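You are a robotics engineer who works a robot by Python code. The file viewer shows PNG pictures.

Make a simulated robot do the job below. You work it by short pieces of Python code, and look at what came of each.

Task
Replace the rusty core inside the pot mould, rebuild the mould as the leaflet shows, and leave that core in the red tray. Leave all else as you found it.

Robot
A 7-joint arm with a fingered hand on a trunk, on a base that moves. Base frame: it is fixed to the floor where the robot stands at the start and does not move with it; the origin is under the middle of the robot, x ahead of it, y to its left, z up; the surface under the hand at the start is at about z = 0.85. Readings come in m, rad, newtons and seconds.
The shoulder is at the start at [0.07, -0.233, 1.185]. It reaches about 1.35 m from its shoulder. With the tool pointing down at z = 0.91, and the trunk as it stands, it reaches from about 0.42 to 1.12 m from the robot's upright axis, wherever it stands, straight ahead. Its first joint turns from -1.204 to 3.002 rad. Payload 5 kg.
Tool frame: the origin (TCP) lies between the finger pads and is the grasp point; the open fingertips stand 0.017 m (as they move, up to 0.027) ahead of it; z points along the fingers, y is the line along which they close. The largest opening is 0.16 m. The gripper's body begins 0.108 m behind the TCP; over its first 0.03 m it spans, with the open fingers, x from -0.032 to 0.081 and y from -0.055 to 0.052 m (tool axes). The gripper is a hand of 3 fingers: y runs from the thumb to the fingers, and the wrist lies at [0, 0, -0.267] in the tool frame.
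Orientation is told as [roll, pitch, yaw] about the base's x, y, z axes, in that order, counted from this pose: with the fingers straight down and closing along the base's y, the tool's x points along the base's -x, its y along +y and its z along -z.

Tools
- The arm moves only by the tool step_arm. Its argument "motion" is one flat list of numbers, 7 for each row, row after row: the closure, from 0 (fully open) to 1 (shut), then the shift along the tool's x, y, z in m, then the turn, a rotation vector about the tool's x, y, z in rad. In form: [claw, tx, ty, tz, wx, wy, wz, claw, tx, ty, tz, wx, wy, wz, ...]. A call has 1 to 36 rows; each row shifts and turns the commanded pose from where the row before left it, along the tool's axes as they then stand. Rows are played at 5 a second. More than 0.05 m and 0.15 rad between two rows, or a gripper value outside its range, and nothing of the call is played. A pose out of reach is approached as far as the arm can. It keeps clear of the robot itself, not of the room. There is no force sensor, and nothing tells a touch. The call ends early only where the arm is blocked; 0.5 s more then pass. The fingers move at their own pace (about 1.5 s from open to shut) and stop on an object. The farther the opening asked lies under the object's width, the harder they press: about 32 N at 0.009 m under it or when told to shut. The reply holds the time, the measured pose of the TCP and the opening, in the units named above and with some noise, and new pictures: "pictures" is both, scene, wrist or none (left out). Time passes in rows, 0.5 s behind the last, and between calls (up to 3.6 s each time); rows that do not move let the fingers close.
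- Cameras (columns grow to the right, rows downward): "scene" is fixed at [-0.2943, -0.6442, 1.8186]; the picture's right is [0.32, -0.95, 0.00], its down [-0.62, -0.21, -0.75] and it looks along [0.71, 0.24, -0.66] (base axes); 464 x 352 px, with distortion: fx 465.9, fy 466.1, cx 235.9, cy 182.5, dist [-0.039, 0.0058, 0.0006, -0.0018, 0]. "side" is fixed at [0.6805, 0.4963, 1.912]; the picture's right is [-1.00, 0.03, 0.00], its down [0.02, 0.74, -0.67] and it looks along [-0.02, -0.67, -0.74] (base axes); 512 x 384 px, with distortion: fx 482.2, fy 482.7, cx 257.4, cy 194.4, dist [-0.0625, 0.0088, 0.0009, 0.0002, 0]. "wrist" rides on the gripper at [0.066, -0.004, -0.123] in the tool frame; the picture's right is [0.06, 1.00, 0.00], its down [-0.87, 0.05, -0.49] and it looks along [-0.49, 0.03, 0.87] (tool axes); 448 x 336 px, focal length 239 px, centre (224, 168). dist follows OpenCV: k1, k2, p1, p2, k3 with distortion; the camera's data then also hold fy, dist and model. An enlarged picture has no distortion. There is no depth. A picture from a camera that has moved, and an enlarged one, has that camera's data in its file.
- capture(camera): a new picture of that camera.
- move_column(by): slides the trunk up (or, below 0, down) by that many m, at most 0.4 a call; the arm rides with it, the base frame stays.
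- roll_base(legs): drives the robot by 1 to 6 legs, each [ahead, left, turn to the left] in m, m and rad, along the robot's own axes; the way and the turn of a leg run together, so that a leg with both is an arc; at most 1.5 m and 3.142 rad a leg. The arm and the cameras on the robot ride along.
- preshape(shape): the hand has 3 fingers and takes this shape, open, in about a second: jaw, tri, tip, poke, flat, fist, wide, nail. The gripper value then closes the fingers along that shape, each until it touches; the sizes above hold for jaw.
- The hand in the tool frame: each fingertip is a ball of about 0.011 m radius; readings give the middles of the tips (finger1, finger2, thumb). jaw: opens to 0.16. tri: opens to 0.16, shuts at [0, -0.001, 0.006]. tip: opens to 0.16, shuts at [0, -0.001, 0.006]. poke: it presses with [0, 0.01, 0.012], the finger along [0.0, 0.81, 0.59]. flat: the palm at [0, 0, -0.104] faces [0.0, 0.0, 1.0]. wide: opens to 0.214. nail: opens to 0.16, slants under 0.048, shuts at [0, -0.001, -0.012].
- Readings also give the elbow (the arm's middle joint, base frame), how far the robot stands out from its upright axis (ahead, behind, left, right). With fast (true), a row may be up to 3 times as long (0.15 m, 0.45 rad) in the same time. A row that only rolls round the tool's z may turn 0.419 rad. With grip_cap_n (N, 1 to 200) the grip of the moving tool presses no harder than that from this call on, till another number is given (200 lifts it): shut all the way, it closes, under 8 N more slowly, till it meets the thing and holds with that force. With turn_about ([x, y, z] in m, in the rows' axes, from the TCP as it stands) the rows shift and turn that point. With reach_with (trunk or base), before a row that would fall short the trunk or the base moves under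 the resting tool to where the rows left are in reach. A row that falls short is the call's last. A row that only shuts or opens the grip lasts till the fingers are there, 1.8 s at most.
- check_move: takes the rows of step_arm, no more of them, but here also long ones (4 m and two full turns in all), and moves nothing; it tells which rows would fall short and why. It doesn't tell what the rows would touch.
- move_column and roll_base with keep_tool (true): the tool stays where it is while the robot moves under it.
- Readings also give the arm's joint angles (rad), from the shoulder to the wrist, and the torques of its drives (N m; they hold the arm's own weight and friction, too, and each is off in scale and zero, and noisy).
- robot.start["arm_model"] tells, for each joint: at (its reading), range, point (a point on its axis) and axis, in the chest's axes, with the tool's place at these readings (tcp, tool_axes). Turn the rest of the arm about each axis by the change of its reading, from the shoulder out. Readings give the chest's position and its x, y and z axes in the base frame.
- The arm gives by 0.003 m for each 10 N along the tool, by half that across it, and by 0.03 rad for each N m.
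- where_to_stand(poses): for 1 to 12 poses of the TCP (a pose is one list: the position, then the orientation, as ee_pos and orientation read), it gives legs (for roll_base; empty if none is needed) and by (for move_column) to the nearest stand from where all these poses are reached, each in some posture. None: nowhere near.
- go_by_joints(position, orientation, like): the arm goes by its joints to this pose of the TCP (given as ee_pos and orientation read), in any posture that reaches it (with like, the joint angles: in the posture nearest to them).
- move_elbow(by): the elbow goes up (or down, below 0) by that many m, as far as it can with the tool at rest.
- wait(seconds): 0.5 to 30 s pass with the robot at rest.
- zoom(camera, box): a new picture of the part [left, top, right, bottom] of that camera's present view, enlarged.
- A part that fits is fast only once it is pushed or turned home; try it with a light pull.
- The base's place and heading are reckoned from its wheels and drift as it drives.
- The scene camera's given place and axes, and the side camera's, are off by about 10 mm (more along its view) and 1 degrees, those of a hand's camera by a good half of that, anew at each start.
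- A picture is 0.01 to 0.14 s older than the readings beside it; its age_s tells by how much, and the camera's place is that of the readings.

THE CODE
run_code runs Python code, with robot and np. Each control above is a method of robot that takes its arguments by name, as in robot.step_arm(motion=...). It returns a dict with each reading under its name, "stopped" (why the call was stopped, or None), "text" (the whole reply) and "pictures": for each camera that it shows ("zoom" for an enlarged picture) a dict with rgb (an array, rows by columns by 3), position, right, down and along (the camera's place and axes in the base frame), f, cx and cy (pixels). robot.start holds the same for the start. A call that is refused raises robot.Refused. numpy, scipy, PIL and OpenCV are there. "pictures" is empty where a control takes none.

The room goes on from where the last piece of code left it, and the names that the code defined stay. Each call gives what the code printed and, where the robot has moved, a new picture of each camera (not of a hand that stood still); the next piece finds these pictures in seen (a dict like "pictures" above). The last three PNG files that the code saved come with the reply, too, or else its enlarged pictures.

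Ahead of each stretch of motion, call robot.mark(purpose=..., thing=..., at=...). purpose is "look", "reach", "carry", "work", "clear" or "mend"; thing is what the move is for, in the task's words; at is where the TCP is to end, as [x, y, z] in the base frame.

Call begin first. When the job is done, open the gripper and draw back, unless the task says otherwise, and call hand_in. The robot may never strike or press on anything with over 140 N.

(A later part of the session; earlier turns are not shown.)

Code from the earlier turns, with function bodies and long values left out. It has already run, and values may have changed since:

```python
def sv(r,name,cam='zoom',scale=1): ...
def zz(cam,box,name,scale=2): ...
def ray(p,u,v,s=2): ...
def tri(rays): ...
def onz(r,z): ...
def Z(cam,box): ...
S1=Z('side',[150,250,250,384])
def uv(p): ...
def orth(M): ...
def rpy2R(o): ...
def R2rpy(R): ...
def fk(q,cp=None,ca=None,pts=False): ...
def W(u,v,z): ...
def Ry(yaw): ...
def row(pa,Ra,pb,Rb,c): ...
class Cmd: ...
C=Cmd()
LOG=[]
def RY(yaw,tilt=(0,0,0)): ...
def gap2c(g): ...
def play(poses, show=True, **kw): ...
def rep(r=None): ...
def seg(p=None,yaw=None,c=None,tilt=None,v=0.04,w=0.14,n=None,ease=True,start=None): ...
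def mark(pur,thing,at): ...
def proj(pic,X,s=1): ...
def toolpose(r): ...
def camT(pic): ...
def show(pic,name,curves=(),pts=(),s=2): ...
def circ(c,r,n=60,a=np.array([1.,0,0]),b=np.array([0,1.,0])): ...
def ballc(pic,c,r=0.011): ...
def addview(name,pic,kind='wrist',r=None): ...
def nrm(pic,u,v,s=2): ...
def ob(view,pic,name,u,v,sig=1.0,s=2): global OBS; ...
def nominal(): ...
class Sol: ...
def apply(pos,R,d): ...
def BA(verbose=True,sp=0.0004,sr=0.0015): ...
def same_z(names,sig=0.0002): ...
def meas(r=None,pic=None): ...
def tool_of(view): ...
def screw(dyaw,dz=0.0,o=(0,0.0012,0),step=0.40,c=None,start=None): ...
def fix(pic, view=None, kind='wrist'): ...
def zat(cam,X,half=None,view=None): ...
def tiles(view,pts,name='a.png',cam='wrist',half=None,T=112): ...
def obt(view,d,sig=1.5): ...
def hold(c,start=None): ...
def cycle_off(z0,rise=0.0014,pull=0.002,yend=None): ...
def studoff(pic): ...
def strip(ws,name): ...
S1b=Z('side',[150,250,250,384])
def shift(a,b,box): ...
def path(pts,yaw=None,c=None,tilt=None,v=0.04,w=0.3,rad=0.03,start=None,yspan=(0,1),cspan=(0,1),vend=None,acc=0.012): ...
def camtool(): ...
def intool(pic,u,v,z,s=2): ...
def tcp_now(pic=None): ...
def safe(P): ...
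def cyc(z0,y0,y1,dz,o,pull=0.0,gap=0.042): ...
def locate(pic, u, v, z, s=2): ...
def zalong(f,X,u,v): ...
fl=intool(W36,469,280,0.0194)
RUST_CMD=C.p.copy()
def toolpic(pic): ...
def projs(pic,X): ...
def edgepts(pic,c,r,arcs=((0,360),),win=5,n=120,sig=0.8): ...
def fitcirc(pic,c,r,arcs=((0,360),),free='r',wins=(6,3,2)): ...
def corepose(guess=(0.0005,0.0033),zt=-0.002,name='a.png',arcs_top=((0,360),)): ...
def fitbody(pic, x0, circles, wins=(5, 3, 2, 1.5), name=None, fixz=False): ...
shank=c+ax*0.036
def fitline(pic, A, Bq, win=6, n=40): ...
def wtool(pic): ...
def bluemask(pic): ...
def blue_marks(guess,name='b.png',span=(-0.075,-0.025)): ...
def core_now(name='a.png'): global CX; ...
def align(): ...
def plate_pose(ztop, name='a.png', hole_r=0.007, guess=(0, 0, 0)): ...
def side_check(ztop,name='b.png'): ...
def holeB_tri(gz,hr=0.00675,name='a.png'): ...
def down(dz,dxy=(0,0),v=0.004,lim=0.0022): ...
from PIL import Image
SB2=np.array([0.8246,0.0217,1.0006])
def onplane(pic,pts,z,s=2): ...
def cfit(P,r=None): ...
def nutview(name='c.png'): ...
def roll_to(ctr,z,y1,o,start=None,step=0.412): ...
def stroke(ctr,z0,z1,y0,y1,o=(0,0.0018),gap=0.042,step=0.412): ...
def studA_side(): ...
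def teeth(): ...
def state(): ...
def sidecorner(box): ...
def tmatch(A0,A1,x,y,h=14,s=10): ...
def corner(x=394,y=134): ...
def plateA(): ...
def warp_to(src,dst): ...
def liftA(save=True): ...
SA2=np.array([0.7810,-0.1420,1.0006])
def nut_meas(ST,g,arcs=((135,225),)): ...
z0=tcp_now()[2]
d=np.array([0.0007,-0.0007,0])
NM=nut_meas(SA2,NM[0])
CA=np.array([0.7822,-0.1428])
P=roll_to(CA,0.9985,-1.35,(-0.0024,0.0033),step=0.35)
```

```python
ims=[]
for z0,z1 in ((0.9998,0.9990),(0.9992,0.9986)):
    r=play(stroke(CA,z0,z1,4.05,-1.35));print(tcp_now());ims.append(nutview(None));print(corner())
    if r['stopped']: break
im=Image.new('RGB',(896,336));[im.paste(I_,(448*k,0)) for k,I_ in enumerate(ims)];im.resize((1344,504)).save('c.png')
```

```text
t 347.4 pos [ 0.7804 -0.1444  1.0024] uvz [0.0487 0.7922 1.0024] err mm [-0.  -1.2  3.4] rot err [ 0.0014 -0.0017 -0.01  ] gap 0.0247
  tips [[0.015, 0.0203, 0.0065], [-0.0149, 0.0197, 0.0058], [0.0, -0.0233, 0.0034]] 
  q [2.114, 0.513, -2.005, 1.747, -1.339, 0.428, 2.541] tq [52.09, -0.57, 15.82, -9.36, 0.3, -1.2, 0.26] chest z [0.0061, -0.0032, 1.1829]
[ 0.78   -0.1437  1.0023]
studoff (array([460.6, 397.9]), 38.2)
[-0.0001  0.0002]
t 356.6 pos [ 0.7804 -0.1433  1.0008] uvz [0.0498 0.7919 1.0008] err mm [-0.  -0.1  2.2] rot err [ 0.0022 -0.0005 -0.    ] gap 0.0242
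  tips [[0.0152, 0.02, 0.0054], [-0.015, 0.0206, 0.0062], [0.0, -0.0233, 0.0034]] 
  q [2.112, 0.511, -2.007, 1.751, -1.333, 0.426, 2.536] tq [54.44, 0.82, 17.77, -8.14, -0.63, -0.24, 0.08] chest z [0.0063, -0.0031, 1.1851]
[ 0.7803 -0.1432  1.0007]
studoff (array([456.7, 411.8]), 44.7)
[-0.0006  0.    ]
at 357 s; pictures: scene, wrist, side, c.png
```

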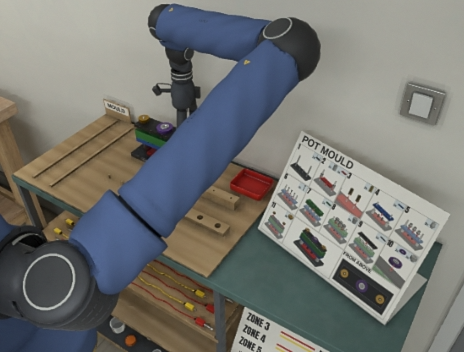

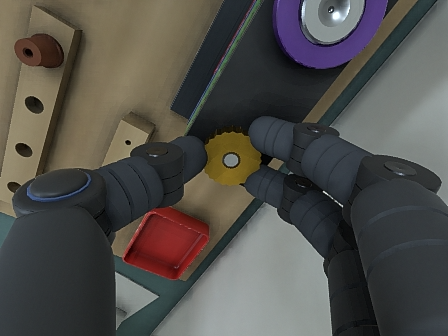

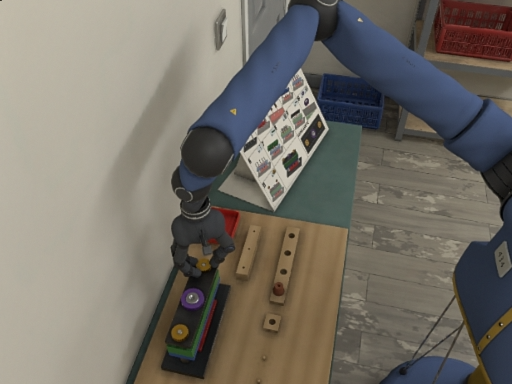

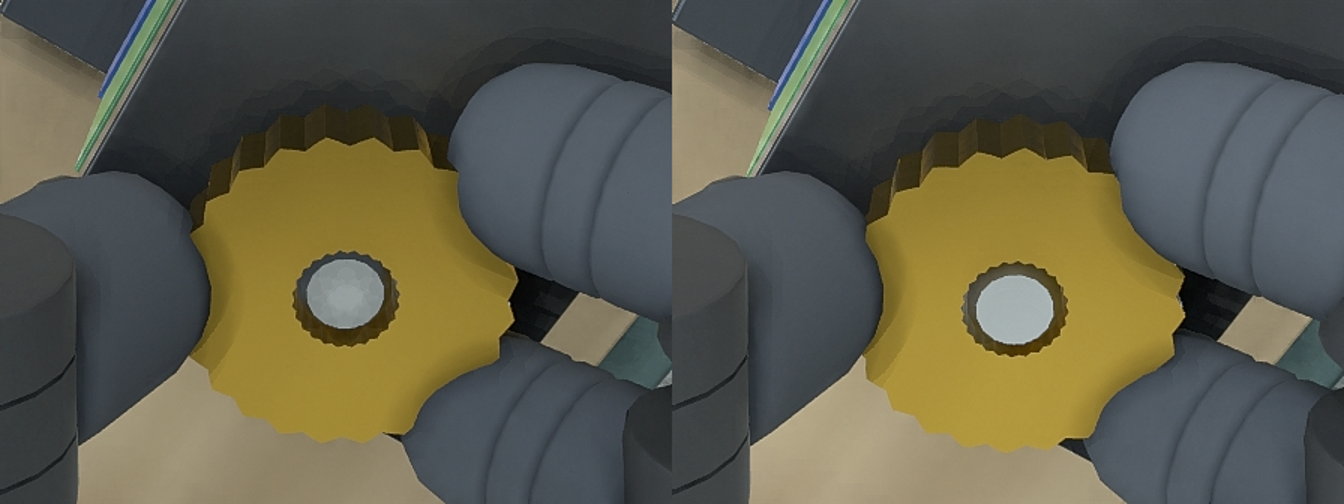

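```python
r=play(stroke(CA,0.9986,0.9982,4.05,1.35),grip_cap_n=18);s0=state();print(tcp_now())
ims=[nutview(None)]
if np.linalg.norm(s0[2])<0.0015 and s0[1]<0.012 and C.r['joint torques'][-1]>-0.1:
    play(roll_to(CA,0.9977,-1.35,(0,0.0018)));s1=state();print(tcp_now());ims.append(nutview(None))
im=Image.new('RGB',(896,336));[im.paste(I_,(448*k,0)) for k,I_ in enumerate(ims)];im.resize((1344,504)).save('c.png')
ps=zat('side',np.array([0.803,-0.06,0.98]),half=70);Image.fromarray(ps['rgb']).resize((1024,768),Image.LANCZOS).save('b.png')
```

```text
t 364.3 pos [ 0.7824 -0.1435  1.0018] uvz [0.05   0.7939 1.0018] err mm [-1.6 -0.3  3.6] rot err [-0.0032  0.0038 -0.004 ] gap 0.0243
  tips [[0.0152, 0.0195, 0.0068], [-0.0147, 0.0216, 0.0055], [0.0, -0.0233, 0.0034]] 
  q [2.176, 0.476, -2.112, 1.747, -1.251, 0.476, -0.145] tq [51.53, -3.07, 18.24, -8.49, 1.31, 0.12, 0.01] chest z [0.0062, -0.004, 1.1827]
yaw 1.35 yawerr -0.004 tq7 0.01 teeth (0.1001, 1.91, 50.1) other [-0.0005  0.0005] gap 0.0243 [[0.0152, 0.0195, 0.0068], [-0.0147, 0.0216, 0.0055], [0.0, -0.0233, 0.0034]]
[ 0.783  -0.1435  1.0019]
studoff (array([457. , 413.4]), 49.1)
t 367.4 pos [ 0.7816 -0.1423  1.0007] uvz [0.051  0.7928 1.0007] err mm [1.2 0.9 3. ] rot err [ 0.0015  0.0024 -0.003 ] gap 0.0242
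  tips [[0.0152, 0.0195, 0.0068], [-0.0147, 0.0216, 0.0055], [0.0, -0.0233, 0.0034]] 
  q [2.115, 0.508, -2.018, 1.747, -1.326, 0.431, 2.539] tq [51.79, 0.59, 16.88, -8.21, -0.6, -0.13, 0.34] chest z [0.0054, -0.0026, 1.1859]
yaw -1.35 yawerr -0.003 tq7 0.34 teeth (0.0952, 1.85, 52.2) other [-0.0017 -0.0004] gap 0.0242 [[0.0152, 0.0195, 0.0068], [-0.0147, 0.0216, 0.0055], [0.0, -0.0233, 0.0034]]
[ 0.7808 -0.1423  1.0005]
studoff (array([456.9, 415.5]), 52.9)
at 369 s; pictures: scene, wrist, side, c.png, b.png
```

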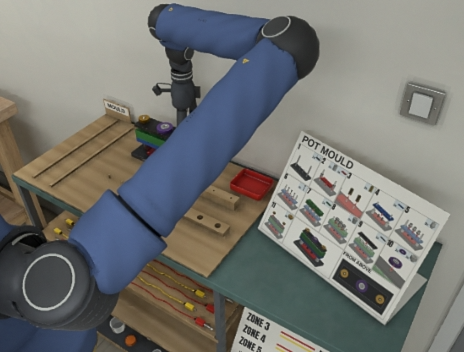

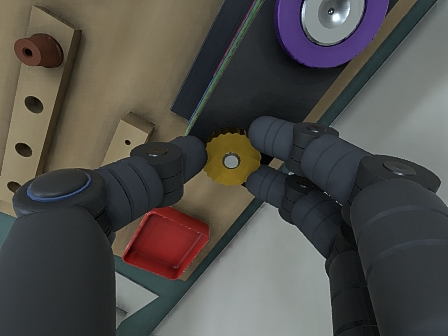

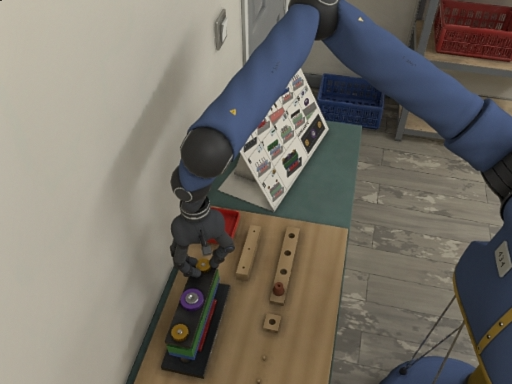

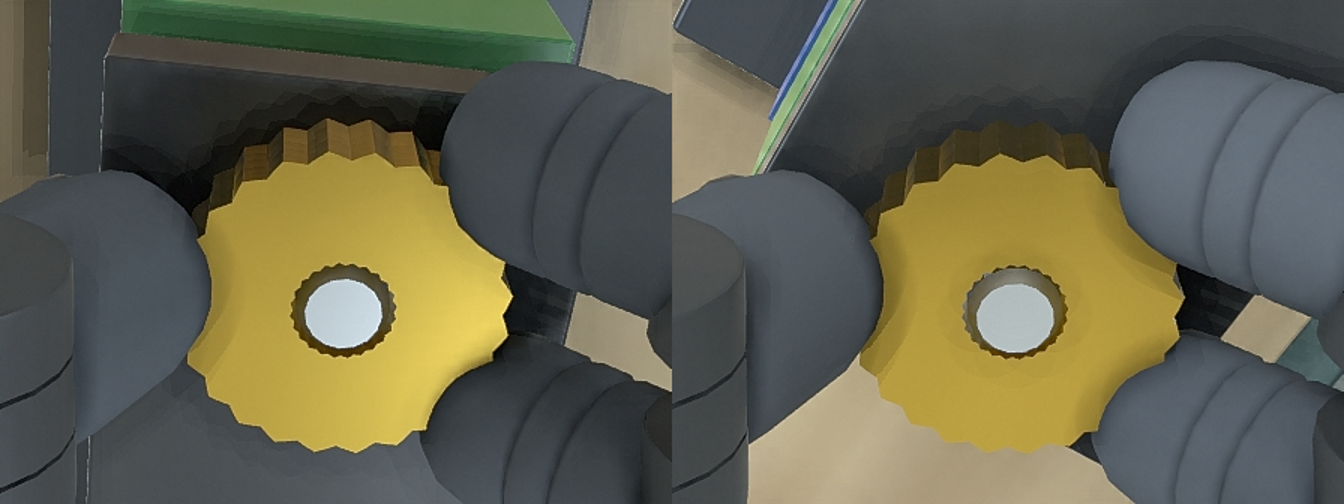

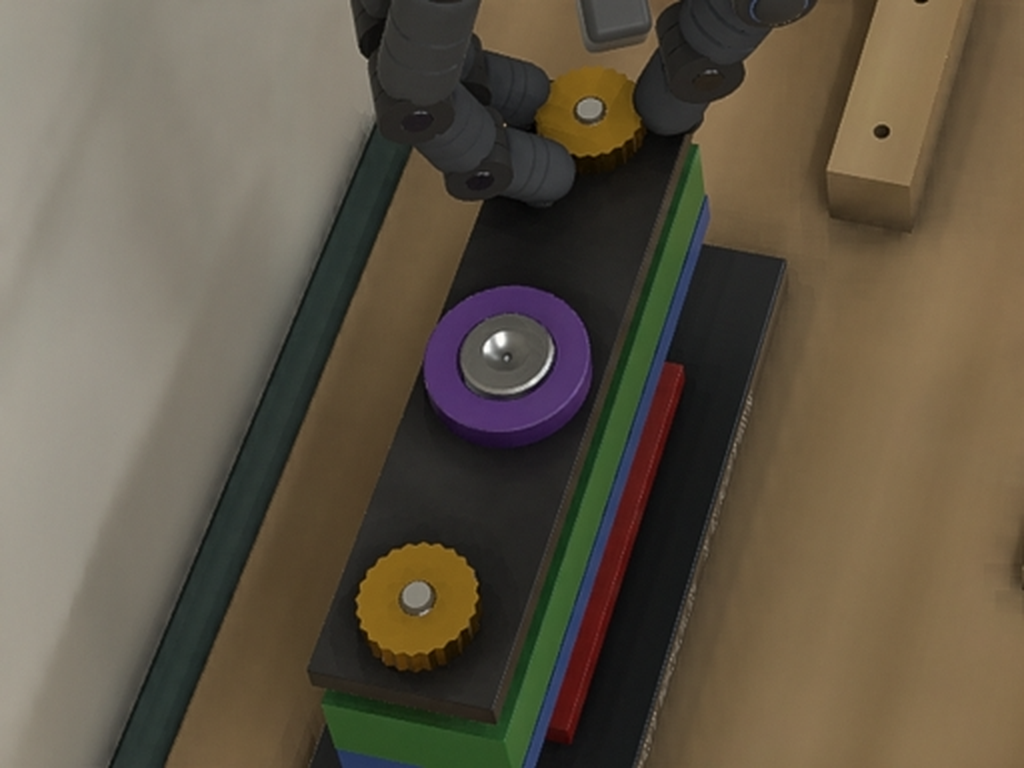

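```python
r=play(stroke(CA,0.9979,0.9973,4.05,0.35));s0=state();print(tcp_now());nutview();
```

```text
t 379.8 pos [ 0.7825 -0.1463  0.9999] uvz [0.0473 0.7946 0.9999] err mm [-0.3 -1.8  2.6] rot err [ 0.0003 -0.0009 -0.007 ] gap 0.0259
  tips [[0.0147, 0.0217, 0.0058], [-0.0147, 0.0216, 0.0055], [0.0, -0.0233, 0.0034]] 
  q [2.155, 0.492, -2.08, 1.751, -1.272, 0.457, 0.853] tq [49.43, -2.95, 18.6, -7.38, 1.55, 0.21, 0.25] chest z [0.006, -0.0048, 1.1846]
yaw 0.35 yawerr -0.007 tq7 0.25 teeth (-0.0444, 1.94, 57.5) other [-0.0006 -0.0004] gap 0.0259 [[0.0147, 0.0217, 0.0058], [-0.0147, 0.0216, 0.0055], [0.0, -0.0233, 0.0034]]
[ 0.784  -0.1459  0.9999]
studoff (array([463.5, 399. ]), 57.5)
at 380 s; pictures: scene, wrist, side, c.png
```

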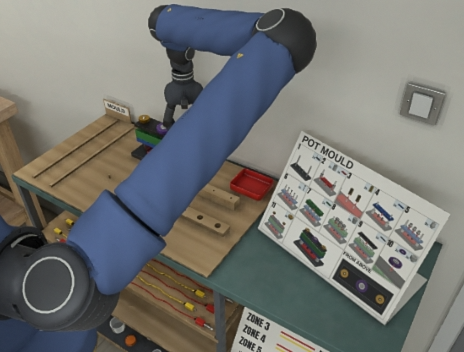

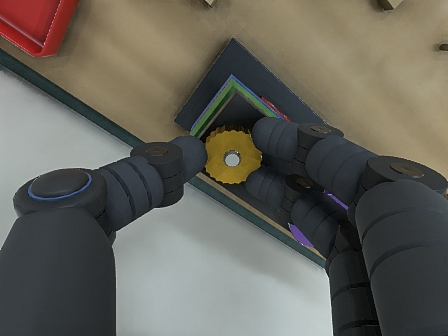

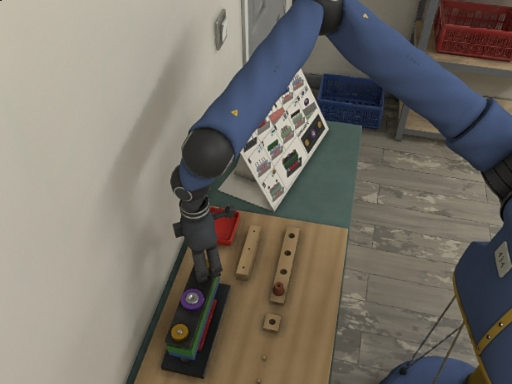

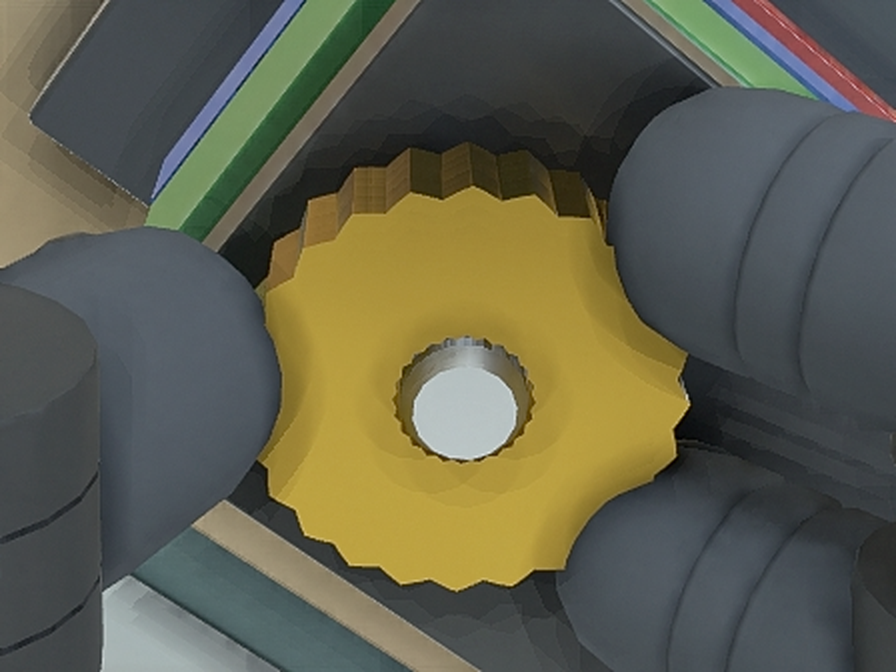

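```python
def sideB(): return zat('side',np.array([0.82,0.03,0.96]),half=50)['rgb'].astype(np.float32).mean(2)
B0=sideB();pB=zat('side',np.array([0.82,0.03,0.96]),half=50);qb=proj(pB,SB2).round().astype(int);print(qb)
def endB():
    m=tmatch(B0,sideB(),qb[0],qb[1],h=45,s=50);return np.round(m[:2]/2.4,2)/1000 if m[2]>0.7 else np.array([np.nan]*2)
OTHER=endB
s0=state()
for k in range(8):
    play(roll_to(CA,0.9972,C.yaw-0.2,(0,0.0018)),show=False)
    s1=state();d=(s1[0]-s0[0]+np.pi/24)%(np.pi/12)-np.pi/24
    print('  slip',round(d,3))
    if not(abs(d)<0.02 and np.linalg.norm(s1[2]-s0[2])<0.001 and s1[1]<0.012): break
    s0=s1
nutview();rep()
```

```text
[238 122]
yaw 0.35 yawerr -0.007 tq7 0.25 teeth (-0.045, 1.95, 57.5) other [0. 0.] gap 0.0259 [[0.0147, 0.0217, 0.0058], [-0.0147, 0.0216, 0.0055], [0.0, -0.0233, 0.0034]]
yaw 0.15 yawerr -0.003 tq7 0.16 teeth (-0.0494, 1.97, 57.6) other [-0.  0.] gap 0.0259 [[0.0147, 0.0217, 0.0058], [-0.0145, 0.0206, 0.0062], [0.0, -0.0233, 0.0034]]
  slip -0.004
yaw -0.05 yawerr -0.009 tq7 0.19 teeth (-0.0635, 1.78, 57.9) other [-0.  0.] gap 0.0259 [[0.0155, 0.0212, 0.0044], [-0.0145, 0.0206, 0.0062], [0.0, -0.0233, 0.0034]]
  slip -0.014
yaw -0.25 yawerr -0.004 tq7 -0.04 teeth (-0.0784, 1.69, 57.8) other [-0.  0.] gap 0.0254 [[0.0155, 0.0212, 0.0044], [-0.0145, 0.0206, 0.0062], [0.0, -0.0233, 0.0034]]
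  slip -0.015
yaw -0.45 yawerr -0.005 tq7 0.31 teeth (-0.0932, 1.76, 58.0) other [-0.0001 -0.    ] gap 0.0254 [[0.0155, 0.0212, 0.0044], [-0.0145, 0.0206, 0.0062], [0.0, -0.0233, 0.0034]]
  slip -0.015
yaw -0.65 yawerr -0.001 tq7 0.12 teeth (-0.117, 1.79, 58.1) other [-0.  0.] gap 0.0253 [[0.0155, 0.0212, 0.0044], [-0.0145, 0.0206, 0.0062], [0.0, -0.0233, 0.0034]]
  slip -0.024
studoff (array([457. , 401.3]), 58.4)
t 382.7 pos [ 0.781  -0.1441  1.0003] uvz [0.0491 0.7927 1.0003] err mm [-0.1  0.1  3.1] rot err [-0.004  0.003 -0.001] gap 0.0253
  tips [[0.0155, 0.0212, 0.0044], [-0.0145, 0.0206, 0.0062], [0.0, -0.0233, 0.0034]] 
  q [2.171, 0.483, -2.108, 1.754, -1.25, 0.471, 1.852] tq [52.5, -1.98, 17.73, -10.72, 0.57, -1.02, 0.12] chest z [0.0056, -0.0036, 1.1841]
at 383 s; pictures: scene, wrist, side, c.png
```

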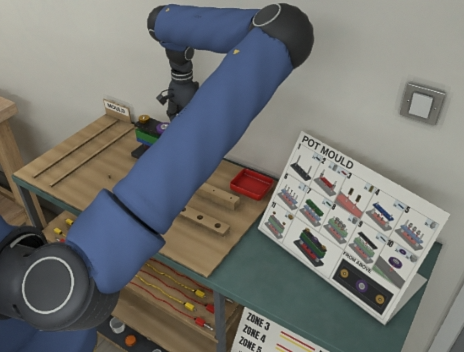

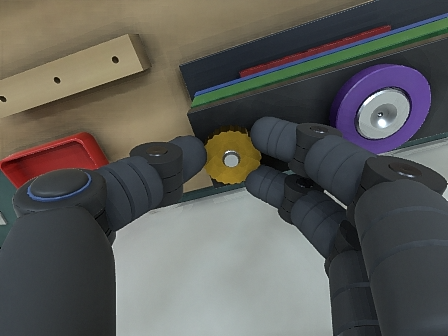

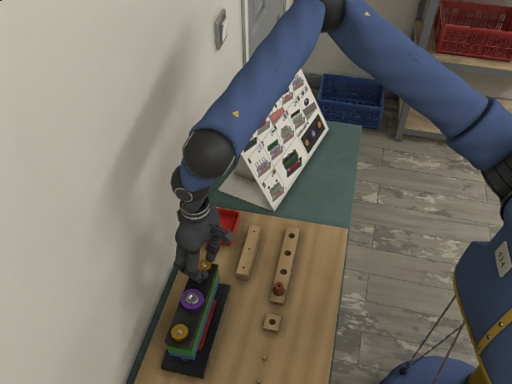

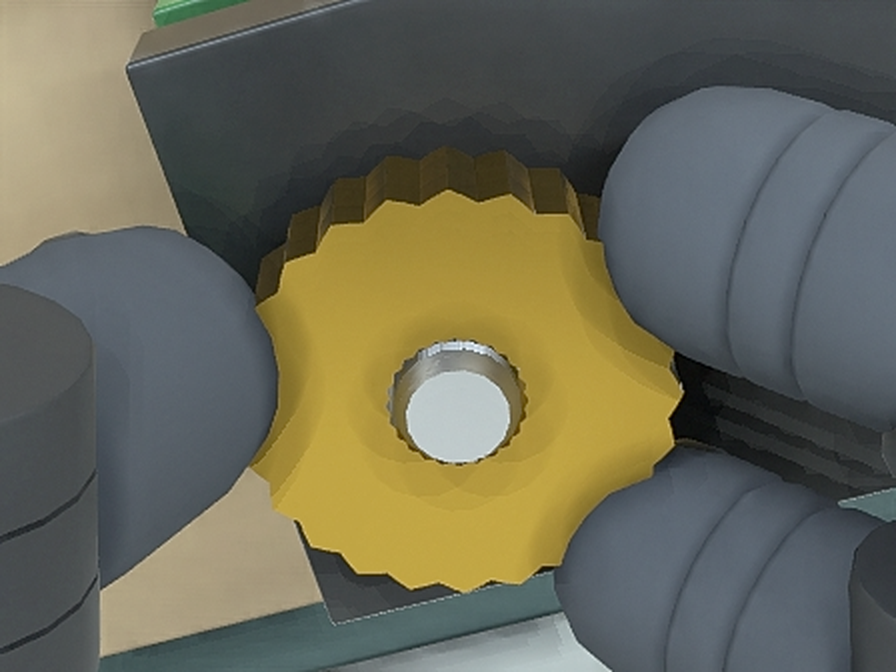

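```python
s0=state()
for k in range(4):
    play(roll_to(CA,0.9972,C.yaw-0.16,(0,0.0018)),show=False,grip_cap_n=200)
    s1=state();d=(s1[0]-s0[0]+np.pi/24)%(np.pi/12)-np.pi/24
    print('  slip',round(d,3),corner())
    if not(abs(d)<0.035 and np.linalg.norm(s1[2]-s0[2])<0.001 and s1[1]<0.015): break
    s0=s1
nutview();rep()
```

```text
yaw -0.65 yawerr -0.001 tq7 0.12 teeth (-0.1172, 1.78, 58.3) other [-0.  0.] gap 0.0253 [[0.0155, 0.0212, 0.0044], [-0.0145, 0.0206, 0.0062], [0.0, -0.0233, 0.0034]]
yaw -0.81 yawerr 0.001 tq7 0.45 teeth (0.1216, 1.81, 58.9) other [-0.0001 -0.    ] gap 0.0252 [[0.0155, 0.0212, 0.0044], [-0.0145, 0.0206, 0.0062], [0.0005, -0.0227, 0.0038]]
  slip -0.023 [-0.0007 -0.0005]
yaw -0.97 yawerr 0.004 tq7 0.5 teeth (0.1019, 1.81, 58.9) other [-0.0001  0.    ] gap 0.0247 [[0.0155, 0.0212, 0.0044], [-0.0145, 0.0206, 0.0062], [0.0005, -0.0227, 0.0038]]
  slip -0.02 [-0.0007 -0.0005]
yaw -1.13 yawerr 0.005 tq7 0.47 teeth (0.077, 1.89, 58.5) other [-0.0001  0.    ] gap 0.0246 [[0.0152, 0.0203, 0.0056], [-0.0145, 0.0206, 0.0062], [0.0005, -0.0227, 0.0038]]
  slip -0.025 [-0.0007 -0.0005]
yaw -1.29 yawerr 0.009 tq7 0.58 teeth (0.0444, 1.82, 59.1) other [-0.0002  0.    ] gap 0.0246 [[0.0152, 0.0203, 0.0056], [-0.0145, 0.0206, 0.0062], [0.0005, -0.0227, 0.0038]]
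  slip -0.033 [-0.0008 -0.0005]
studoff (array([457.5, 407.2]), 59.1)
t 385.0 pos [ 0.7812 -0.1422  1.0005] uvz [0.051  0.7924 1.0005] err mm [0.7 1.1 3.3] rot err [0.0014 0.0025 0.009 ] gap 0.0246
  tips [[0.0152, 0.0203, 0.0056], [-0.0145, 0.0206, 0.0062], [0.0005, -0.0227, 0.0038]] 
  q [2.169, 0.485, -2.103, 1.758, -1.25, 0.468, 2.487] tq [54.2, -1.83, 16.97, -10.59, 0.25, -1.12, 0.58] chest z [0.0056, -0.0044, 1.1845]
at 385 s; pictures: scene, wrist, side, c.png
```

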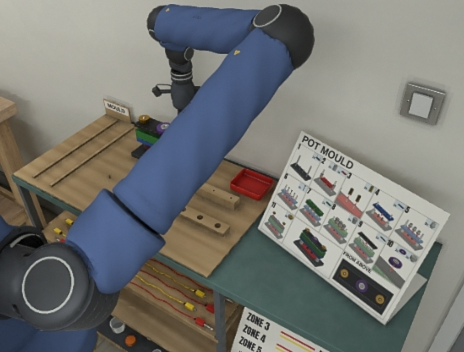

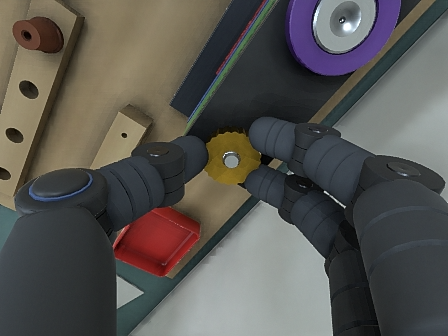

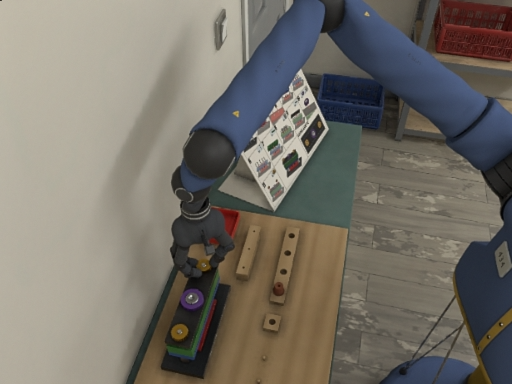

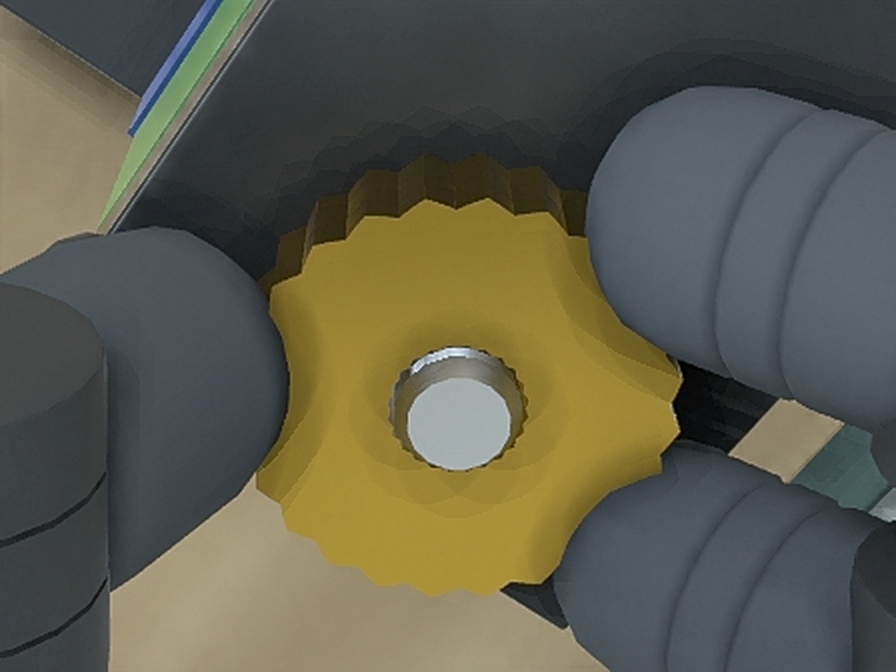

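```python
for n in ['S1','S1b','Sc','SR','S5','S6','S7']:
    q=globals()[n]
    try: print(n,q['f'],q['cx'],q['cy'],q['rgb'].shape,np.round(q['position'],3))
    except Exception as e: print(n,type(q))
now=zat('side',np.array([0.803,-0.06,0.98]),half=70)
ims=[warp_to(S1,now),warp_to(S1b,now),now['rgb']]
im=Image.new('RGB',(1500,760))
for k,I_ in enumerate(ims): im.paste(Image.fromarray(I_).crop((150,4,400,384)).resize((500,760),Image.LANCZOS),(500*k,0))
im.save('a.png')
```

```text
S1 1361.8 419.9 -157.1 (384, 512, 3) [0.68  0.496 1.912]
S1b 1361.8 419.9 -157.1 (384, 512, 3) [0.68  0.496 1.912]
Sc 2200.8 543.3 201.0 (354, 464, 3) [-0.294 -0.644  1.819]
SR <class 'numpy.ndarray'>
S5 3046.8 620.7 -554.3 (384, 512, 3) [0.68  0.496 1.912]
S6 1361.8 419.9 -157.1 (384, 512, 3) [0.68  0.496 1.912]
S7 1361.8 419.9 -157.1 (384, 512, 3) [0.68  0.496 1.912]
at 385 s; pictures: a.png
```

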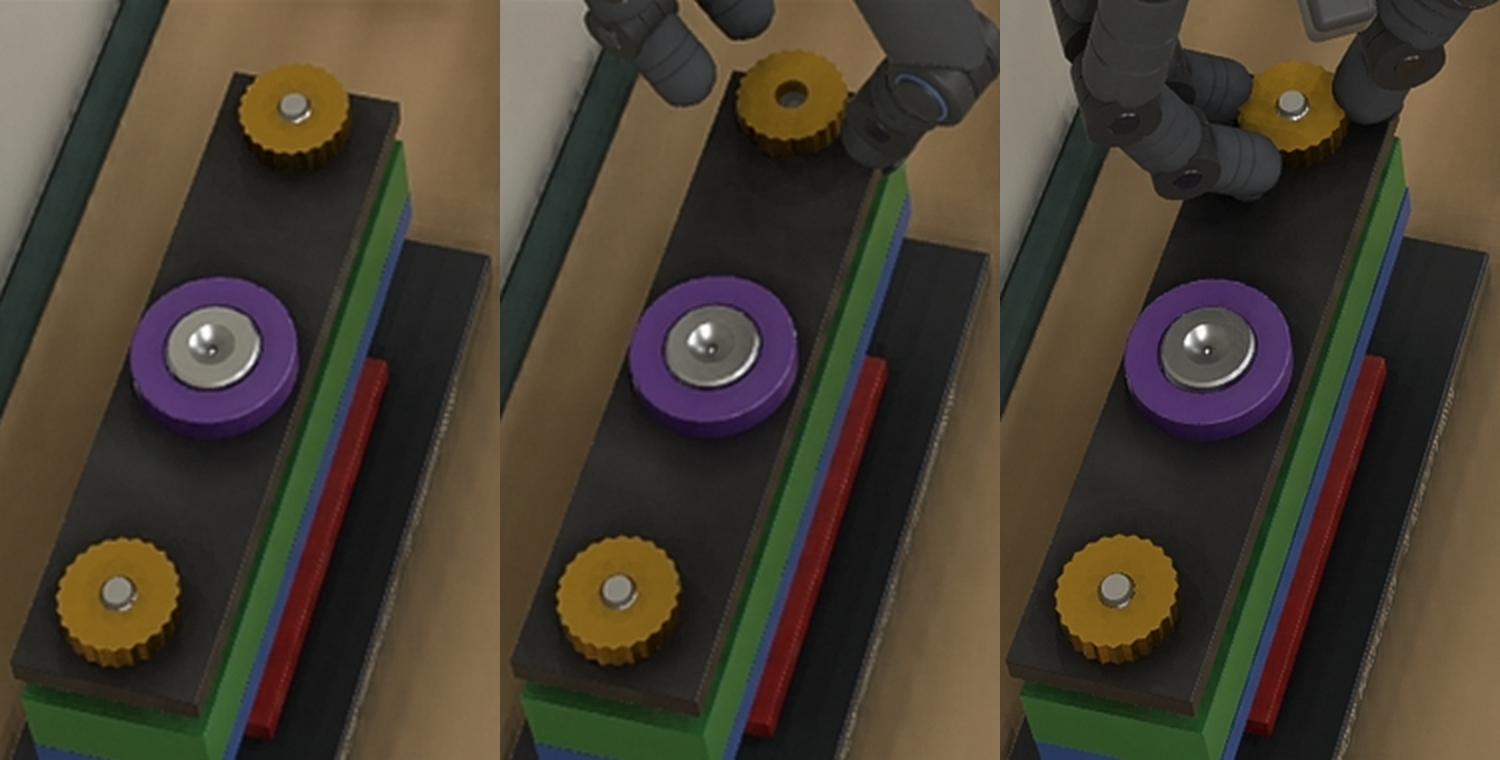

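```python
g=np.array([0.767,-0.356,0.87])
TC=zat('scene',g,half=39);show(TC,'a.png');
TW=fix(Z('wrist',[100,195,220,285]));show(TW,'b.png');
RS=zat('side',np.array([0.6055,-0.1415,0.89]),half=43);show(RS,'c.png',[circ(np.array([0.6055,-0.1415,0.90]),0.011)]);
for i,l in enumerate(LOG):
    if 'cmd' in l and np.linalg.norm(l['cmd'][0][:2]-RUST_CMD[:2])<0.012:
        print(i,l['time'],l['ee_pos'],l['orientation'],l['finger_gap'],l['shape'],np.round(l['cmd'][0],4),round(l['cmd'][2],3),round(l['cmd'][3],4),l['fingertips'])
```

```text
44 173.1 [0.6068, -0.1403, 0.9654] [-0.001, 0.002, 1.308] 0.0103 tri [ 0.6083 -0.1409  0.962 ] 1.0 1.3077 [[0.015, 0.0158, 0.0065], [-0.0144, 0.011, 0.0057], [0.0005, -0.018, 0.0045]]
45 175.1 [0.6092, -0.142, 0.9135] [-0.001, 0.0, 1.308] 0.0095 tri [ 0.6099 -0.1396  0.9105] 1.0 1.3077 [[0.015, 0.0158, 0.0065], [-0.0144, 0.011, 0.0057], [0.0005, -0.018, 0.0045]]
46 176.4 [0.6093, -0.1398, 0.9064] [-0.003, 0.002, 1.308] 0.0127 tri [ 0.6093 -0.1385  0.8926] 1.0 1.3077 [[0.0144, 0.0148, 0.0059], [-0.0151, 0.01, 0.0048], [0.0005, -0.018, 0.0045]]
47 177.4 [0.6074, -0.1399, 0.9101] [-0.001, 0.0, 1.308] 0.0106 tri [ 0.6093 -0.1409  0.9061] 1.0 1.3077 [[0.0147, 0.016, 0.0073], [-0.0146, 0.0125, 0.0052], [0.0005, -0.018, 0.0045]]
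48 178.2 [0.6097, -0.1419, 0.9104] [-0.001, 0.0, 1.306] 0.0106 tri [ 0.6108 -0.1436  0.9051] 1.0 1.3077 [[0.0147, 0.016, 0.0073], [-0.0146, 0.0125, 0.0052], [0.0005, -0.018, 0.0045]]
49 179.3 [0.6102, -0.1419, 0.9019] [0.0, 0.0, 1.308] 0.0108 tri [ 0.6108 -0.1436  0.8971] 1.0 1.3077 [[0.0147, 0.016, 0.0073], [-0.0152, 0.0116, 0.0053], [0.0005, -0.018, 0.0045]]
50 180.2 [0.609, -0.1419, 0.8962] [0.0, 0.002, 1.308] 0.0108 tri [ 0.6108 -0.1436  0.8902] 1.0 1.3077 [[0.0153, 0.0161, 0.0055], [-0.0154, 0.0124, 0.0051], [0.0005, -0.018, 0.0045]]
51 181.4 [0.6092, -0.142, 0.8946] [-0.001, 0.0, 1.308] 0.0465 tri [ 0.6108 -0.1436  0.8902] 0.725 1.3077 [[0.0148, 0.0326, 0.0061], [-0.0153, 0.0348, 0.006], [0.0006, -0.034, 0.0046]]
61 199.2 [0.6045, -0.1416, 0.959] [0.003, 0.002, 1.307] 0.0269 tri [ 0.6077 -0.1425  0.954 ] 0.825 1.3077 [[0.0152, 0.0246, 0.0061], [-0.015, 0.0252, 0.0056], [-0.0001, -0.0262, 0.0053]]
62 200.7 [0.6099, -0.1443, 0.9331] [0.003, 0.0, 1.307] 0.0269 tri [ 0.6117 -0.1448  0.9287] 0.825 1.3077 [[0.0152, 0.0246, 0.0061], [-0.015, 0.0252, 0.0056], [-0.0001, -0.0262, 0.0053]]
63 202.0 [0.6099, -0.1442, 0.933] [0.003, 0.0, 1.307] 0.0029 tri [ 0.6117 -0.1448  0.9287] 1.0 1.3077 [[0.0147, 0.0129, 0.007], [-0.0149, 0.0088, 0.007], [0.0003, -0.0151, 0.0047]]
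64 203.5 [0.6111, -0.1437, 0.955] [0.003, 0.0, 1.307] 0.0005 tri [ 0.6117 -0.1448  0.9507] 1.0 1.3077 [[0.0147, 0.0129, 0.007], [-0.0157, 0.0112, 0.0058], [-0.0001, -0.0124, 0.0048]]
65 205.4 [0.6117, -0.1435, 0.9904] [0.003, 0.0, 1.307] 0.0005 tri [ 0.6117 -0.1448  0.9847] 1.0 1.3077 [[0.0147, 0.0129, 0.007], [-0.0157, 0.0112, 0.0058], [-0.0001, -0.0124, 0.0048]]
at 385 s; pictures: a.png, b.png, c.png
```

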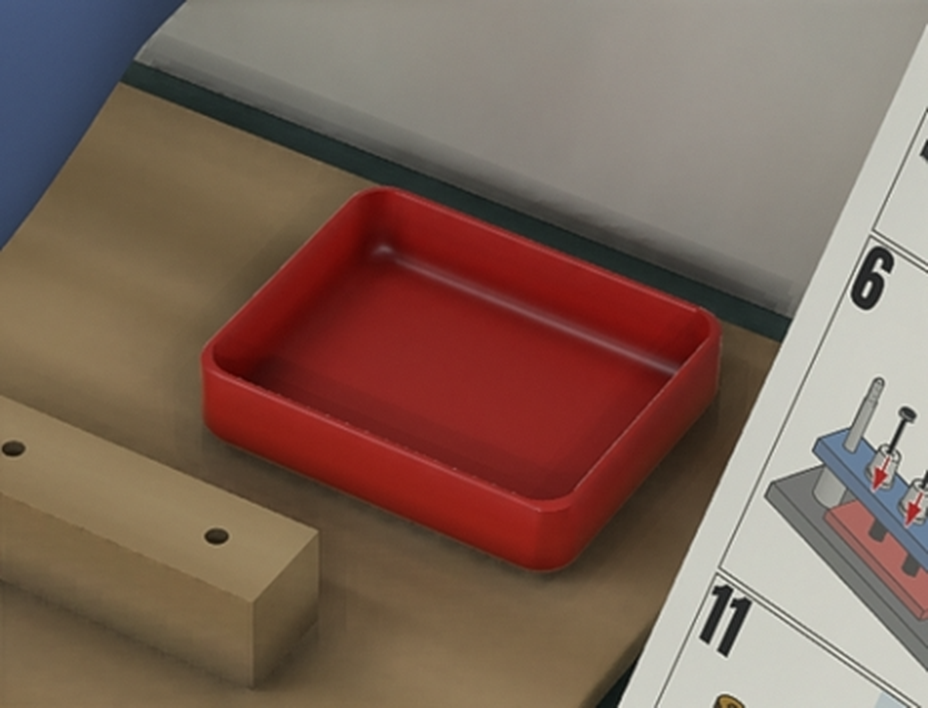

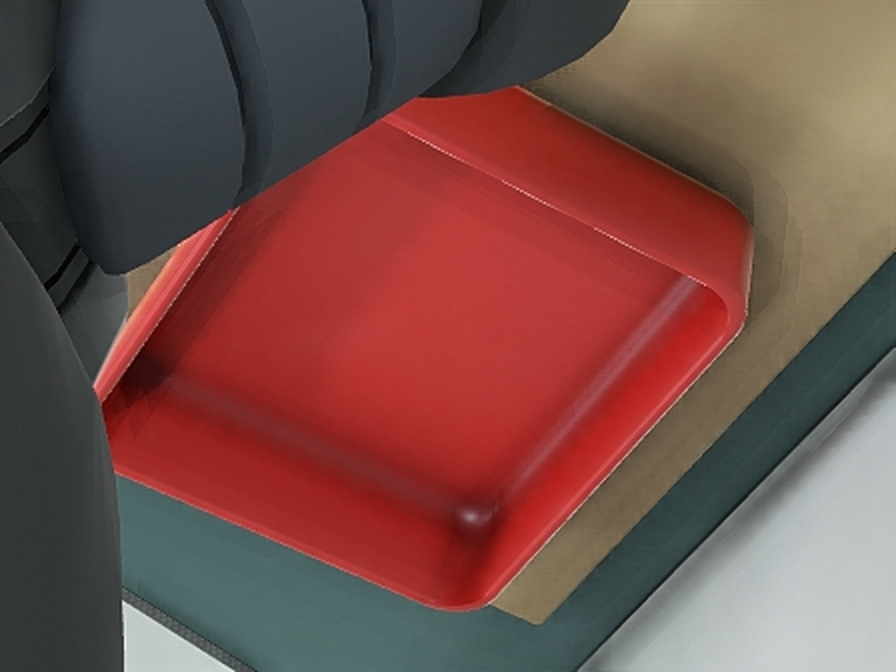

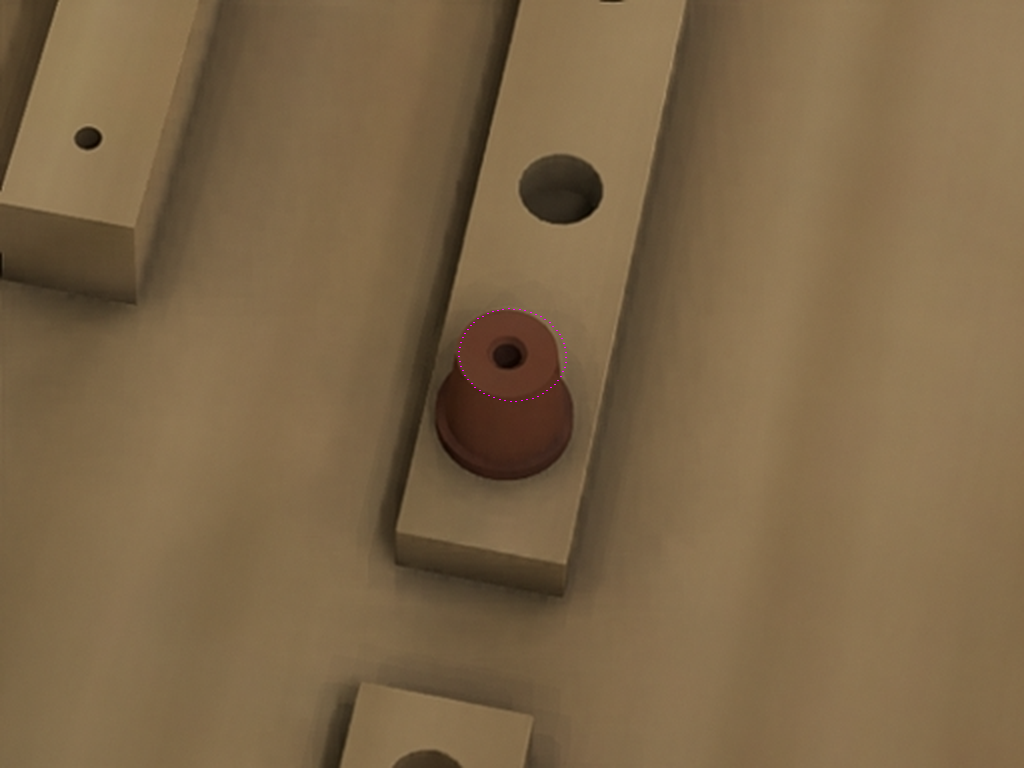

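```python
for (a,b) in [((380,186),(748,312)),((722,322),(465,610))]:
    X,e_=tri([ray(TC,*a,2),ray(TW,*b,2)]);print('rim corner',X,uv(X),e_)
for z in (0.880,0.882):
    print(z,[np.round(uv(onz(ray(TC,u_,v_,2),z)),4) for u_,v_ in [(202,358),(380,186),(722,322),(550,512)]])
for n,pts,z in [('near rim',[(260,393),(480,487)],0.881),('near foot',[(260,462),(480,553)],0.860),('far rim',[(450,206),(650,287)],0.881),('left rim',[(250,299),(330,219)],0.881),('right rim',[(610,469),(690,369)],0.881)]:
    print(n,[np.round(uv(onz(ray(TC,u_,v_,2),z)),4) for u_,v_ in pts])
fs_=fix(robot.capture(camera='side')['pictures']['side'],None,'side');fc_=fix(robot.capture(camera='scene')['pictures']['scene'],None,'scene')
for a,b in [((227,125),(305,133)),((274,208),(257,229))]:
    X,e_=tri([ray(fs_,*a,1),ray(fc_,*b,1)]);print('leaflet',X,uv(X),e_)
print('wall foot',[np.round(uv(onz(ray(TC,u_,v_,2),0.85)),4) for u_,v_ in [(300,125),(700,283)]])
print(onz(ray(RS,507,354,2),0.900), shank, fl)
```

```text
rim corner [ 0.8085 -0.3198  0.8837] [-0.1147  0.8619  0.8837] [1.3, 1.3]
rim corner [ 0.7801 -0.4192  0.8839] [-0.218   0.8584  0.8839] [2.4, 2.4]
0.88 [array([-0.1089,  0.7841,  0.88  ]), array([-0.1123,  0.8677,  0.88  ]), array([-0.2159,  0.8659,  0.88  ]), array([-0.2135,  0.7796,  0.88  ])]
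0.882 [array([-0.1101,  0.7821,  0.882 ]), array([-0.1135,  0.8656,  0.882 ]), array([-0.2169,  0.8637,  0.882 ]), array([-0.2145,  0.7777,  0.882 ])]
near rim [array([-0.1293,  0.7793,  0.881 ]), array([-0.1946,  0.7776,  0.881 ])]
near foot [array([-0.1307,  0.7768,  0.86  ]), array([-0.1958,  0.7765,  0.86  ])]
far rim [array([-0.1329,  0.8691,  0.881 ]), array([-0.1939,  0.8674,  0.881 ])]
left rim [array([-0.1078,  0.8093,  0.881 ]), array([-0.1087,  0.848 ,  0.881 ])]
right rim [array([-0.219 ,  0.8003,  0.881 ]), array([-0.2181,  0.8443,  0.881 ])]
leaflet [ 0.7244 -0.5052  1.1118] [-0.315   0.8251  1.1118] [2.4, 2.4]
leaflet [ 0.5971 -0.4236  0.8595] [-0.2666  0.6818  0.8595] [4.4, 4.4]
wall foot [array([-0.0611,  0.911 ,  0.85  ]), array([-0.1881,  0.9088,  0.85  ])]
[ 0.6065 -0.1417  0.9   ] [-0.001   0.0034  0.034 ] [0.0023 0.0029 0.0194]
at 385 s; pictures: none, as the robot has not moved
```

```python
mark('clear','knurled nut',[0.781,-0.143,1.04])
play(hold(gap2c(0.044)),show=False)
mark('reach','rusty core',[0.605,-0.144,0.897])
p0=C.p.copy();YT=-0.26
P=path([[p0[0],p0[1],1.018]],v=0.012,acc=0.008,vend=4)
P+=path([[p0[0]-0.008,p0[1],1.04],[0.68,-0.144,1.03],[0.6060,-0.1444,0.98],[0.6060,-0.1444,0.921]],yaw=YT,c=gap2c(0.038),v=0.04,w=0.145,rad=0.035,acc=0.012,start=P[-1],yspan=(0.05,0.95),cspan=(0.2,0.8))
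P=safe(P);print(len(P));play(P)
pt=tcp_now();print(pt)
pw=toolpic(Z('wrist',[170,95,290,185]))
fc=fitcirc(pw,[0,0.003,pt[2]-0.900],0.0105,arcs=((60,300),),wins=(14,5,2));print(fc)
show(pw,'a.png',[circ(fc[0],fc[1])])
ps=zat('side',np.array([0.803,-0.06,0.98]),half=70);Image.fromarray(ps['rgb']).resize((1024,768),Image.LANCZOS).save('b.png');plateA()
p=zat('scene',np.array([0.803,-0.06,0.94]),half=42);Image.fromarray(p['rgb']).resize((928,704),Image.LANCZOS).save('c.png')
```

```text
15
t 389.8 pos [ 0.6037 -0.1445  0.9232] uvz [0.0058 0.6207 0.9232] err mm [-2.3 -0.1  2.2] rot err [-0.0029  0.0008  0.001 ] gap 0.0374
  tips [[0.015, 0.0304, 0.0056], [-0.0153, 0.0298, 0.0064], [-0.0003, -0.031, 0.0049]] 
  q [2.189, 0.592, -2.128, 2.22, -1.127, 0.291, 1.808] tq [41.35, -4.12, 14.2, -4.84, 0.01, 0.09, 0.16] chest z [0.0053, -0.0047, 1.1847]
[ 0.6037 -0.1451  0.923 ]
(array([-0.003,  0.003,  0.023]), np.float64(0.01047950238824125), 0.04, 79)
base [-1.08 -0.83  0.96] plate A right [-2.52  1.    0.98] A left [-2.27  0.69  0.91] green A [-1.29 -1.48  0.96]
at 390 s; pictures: scene, wrist, side, a.png, b.png, c.png
```

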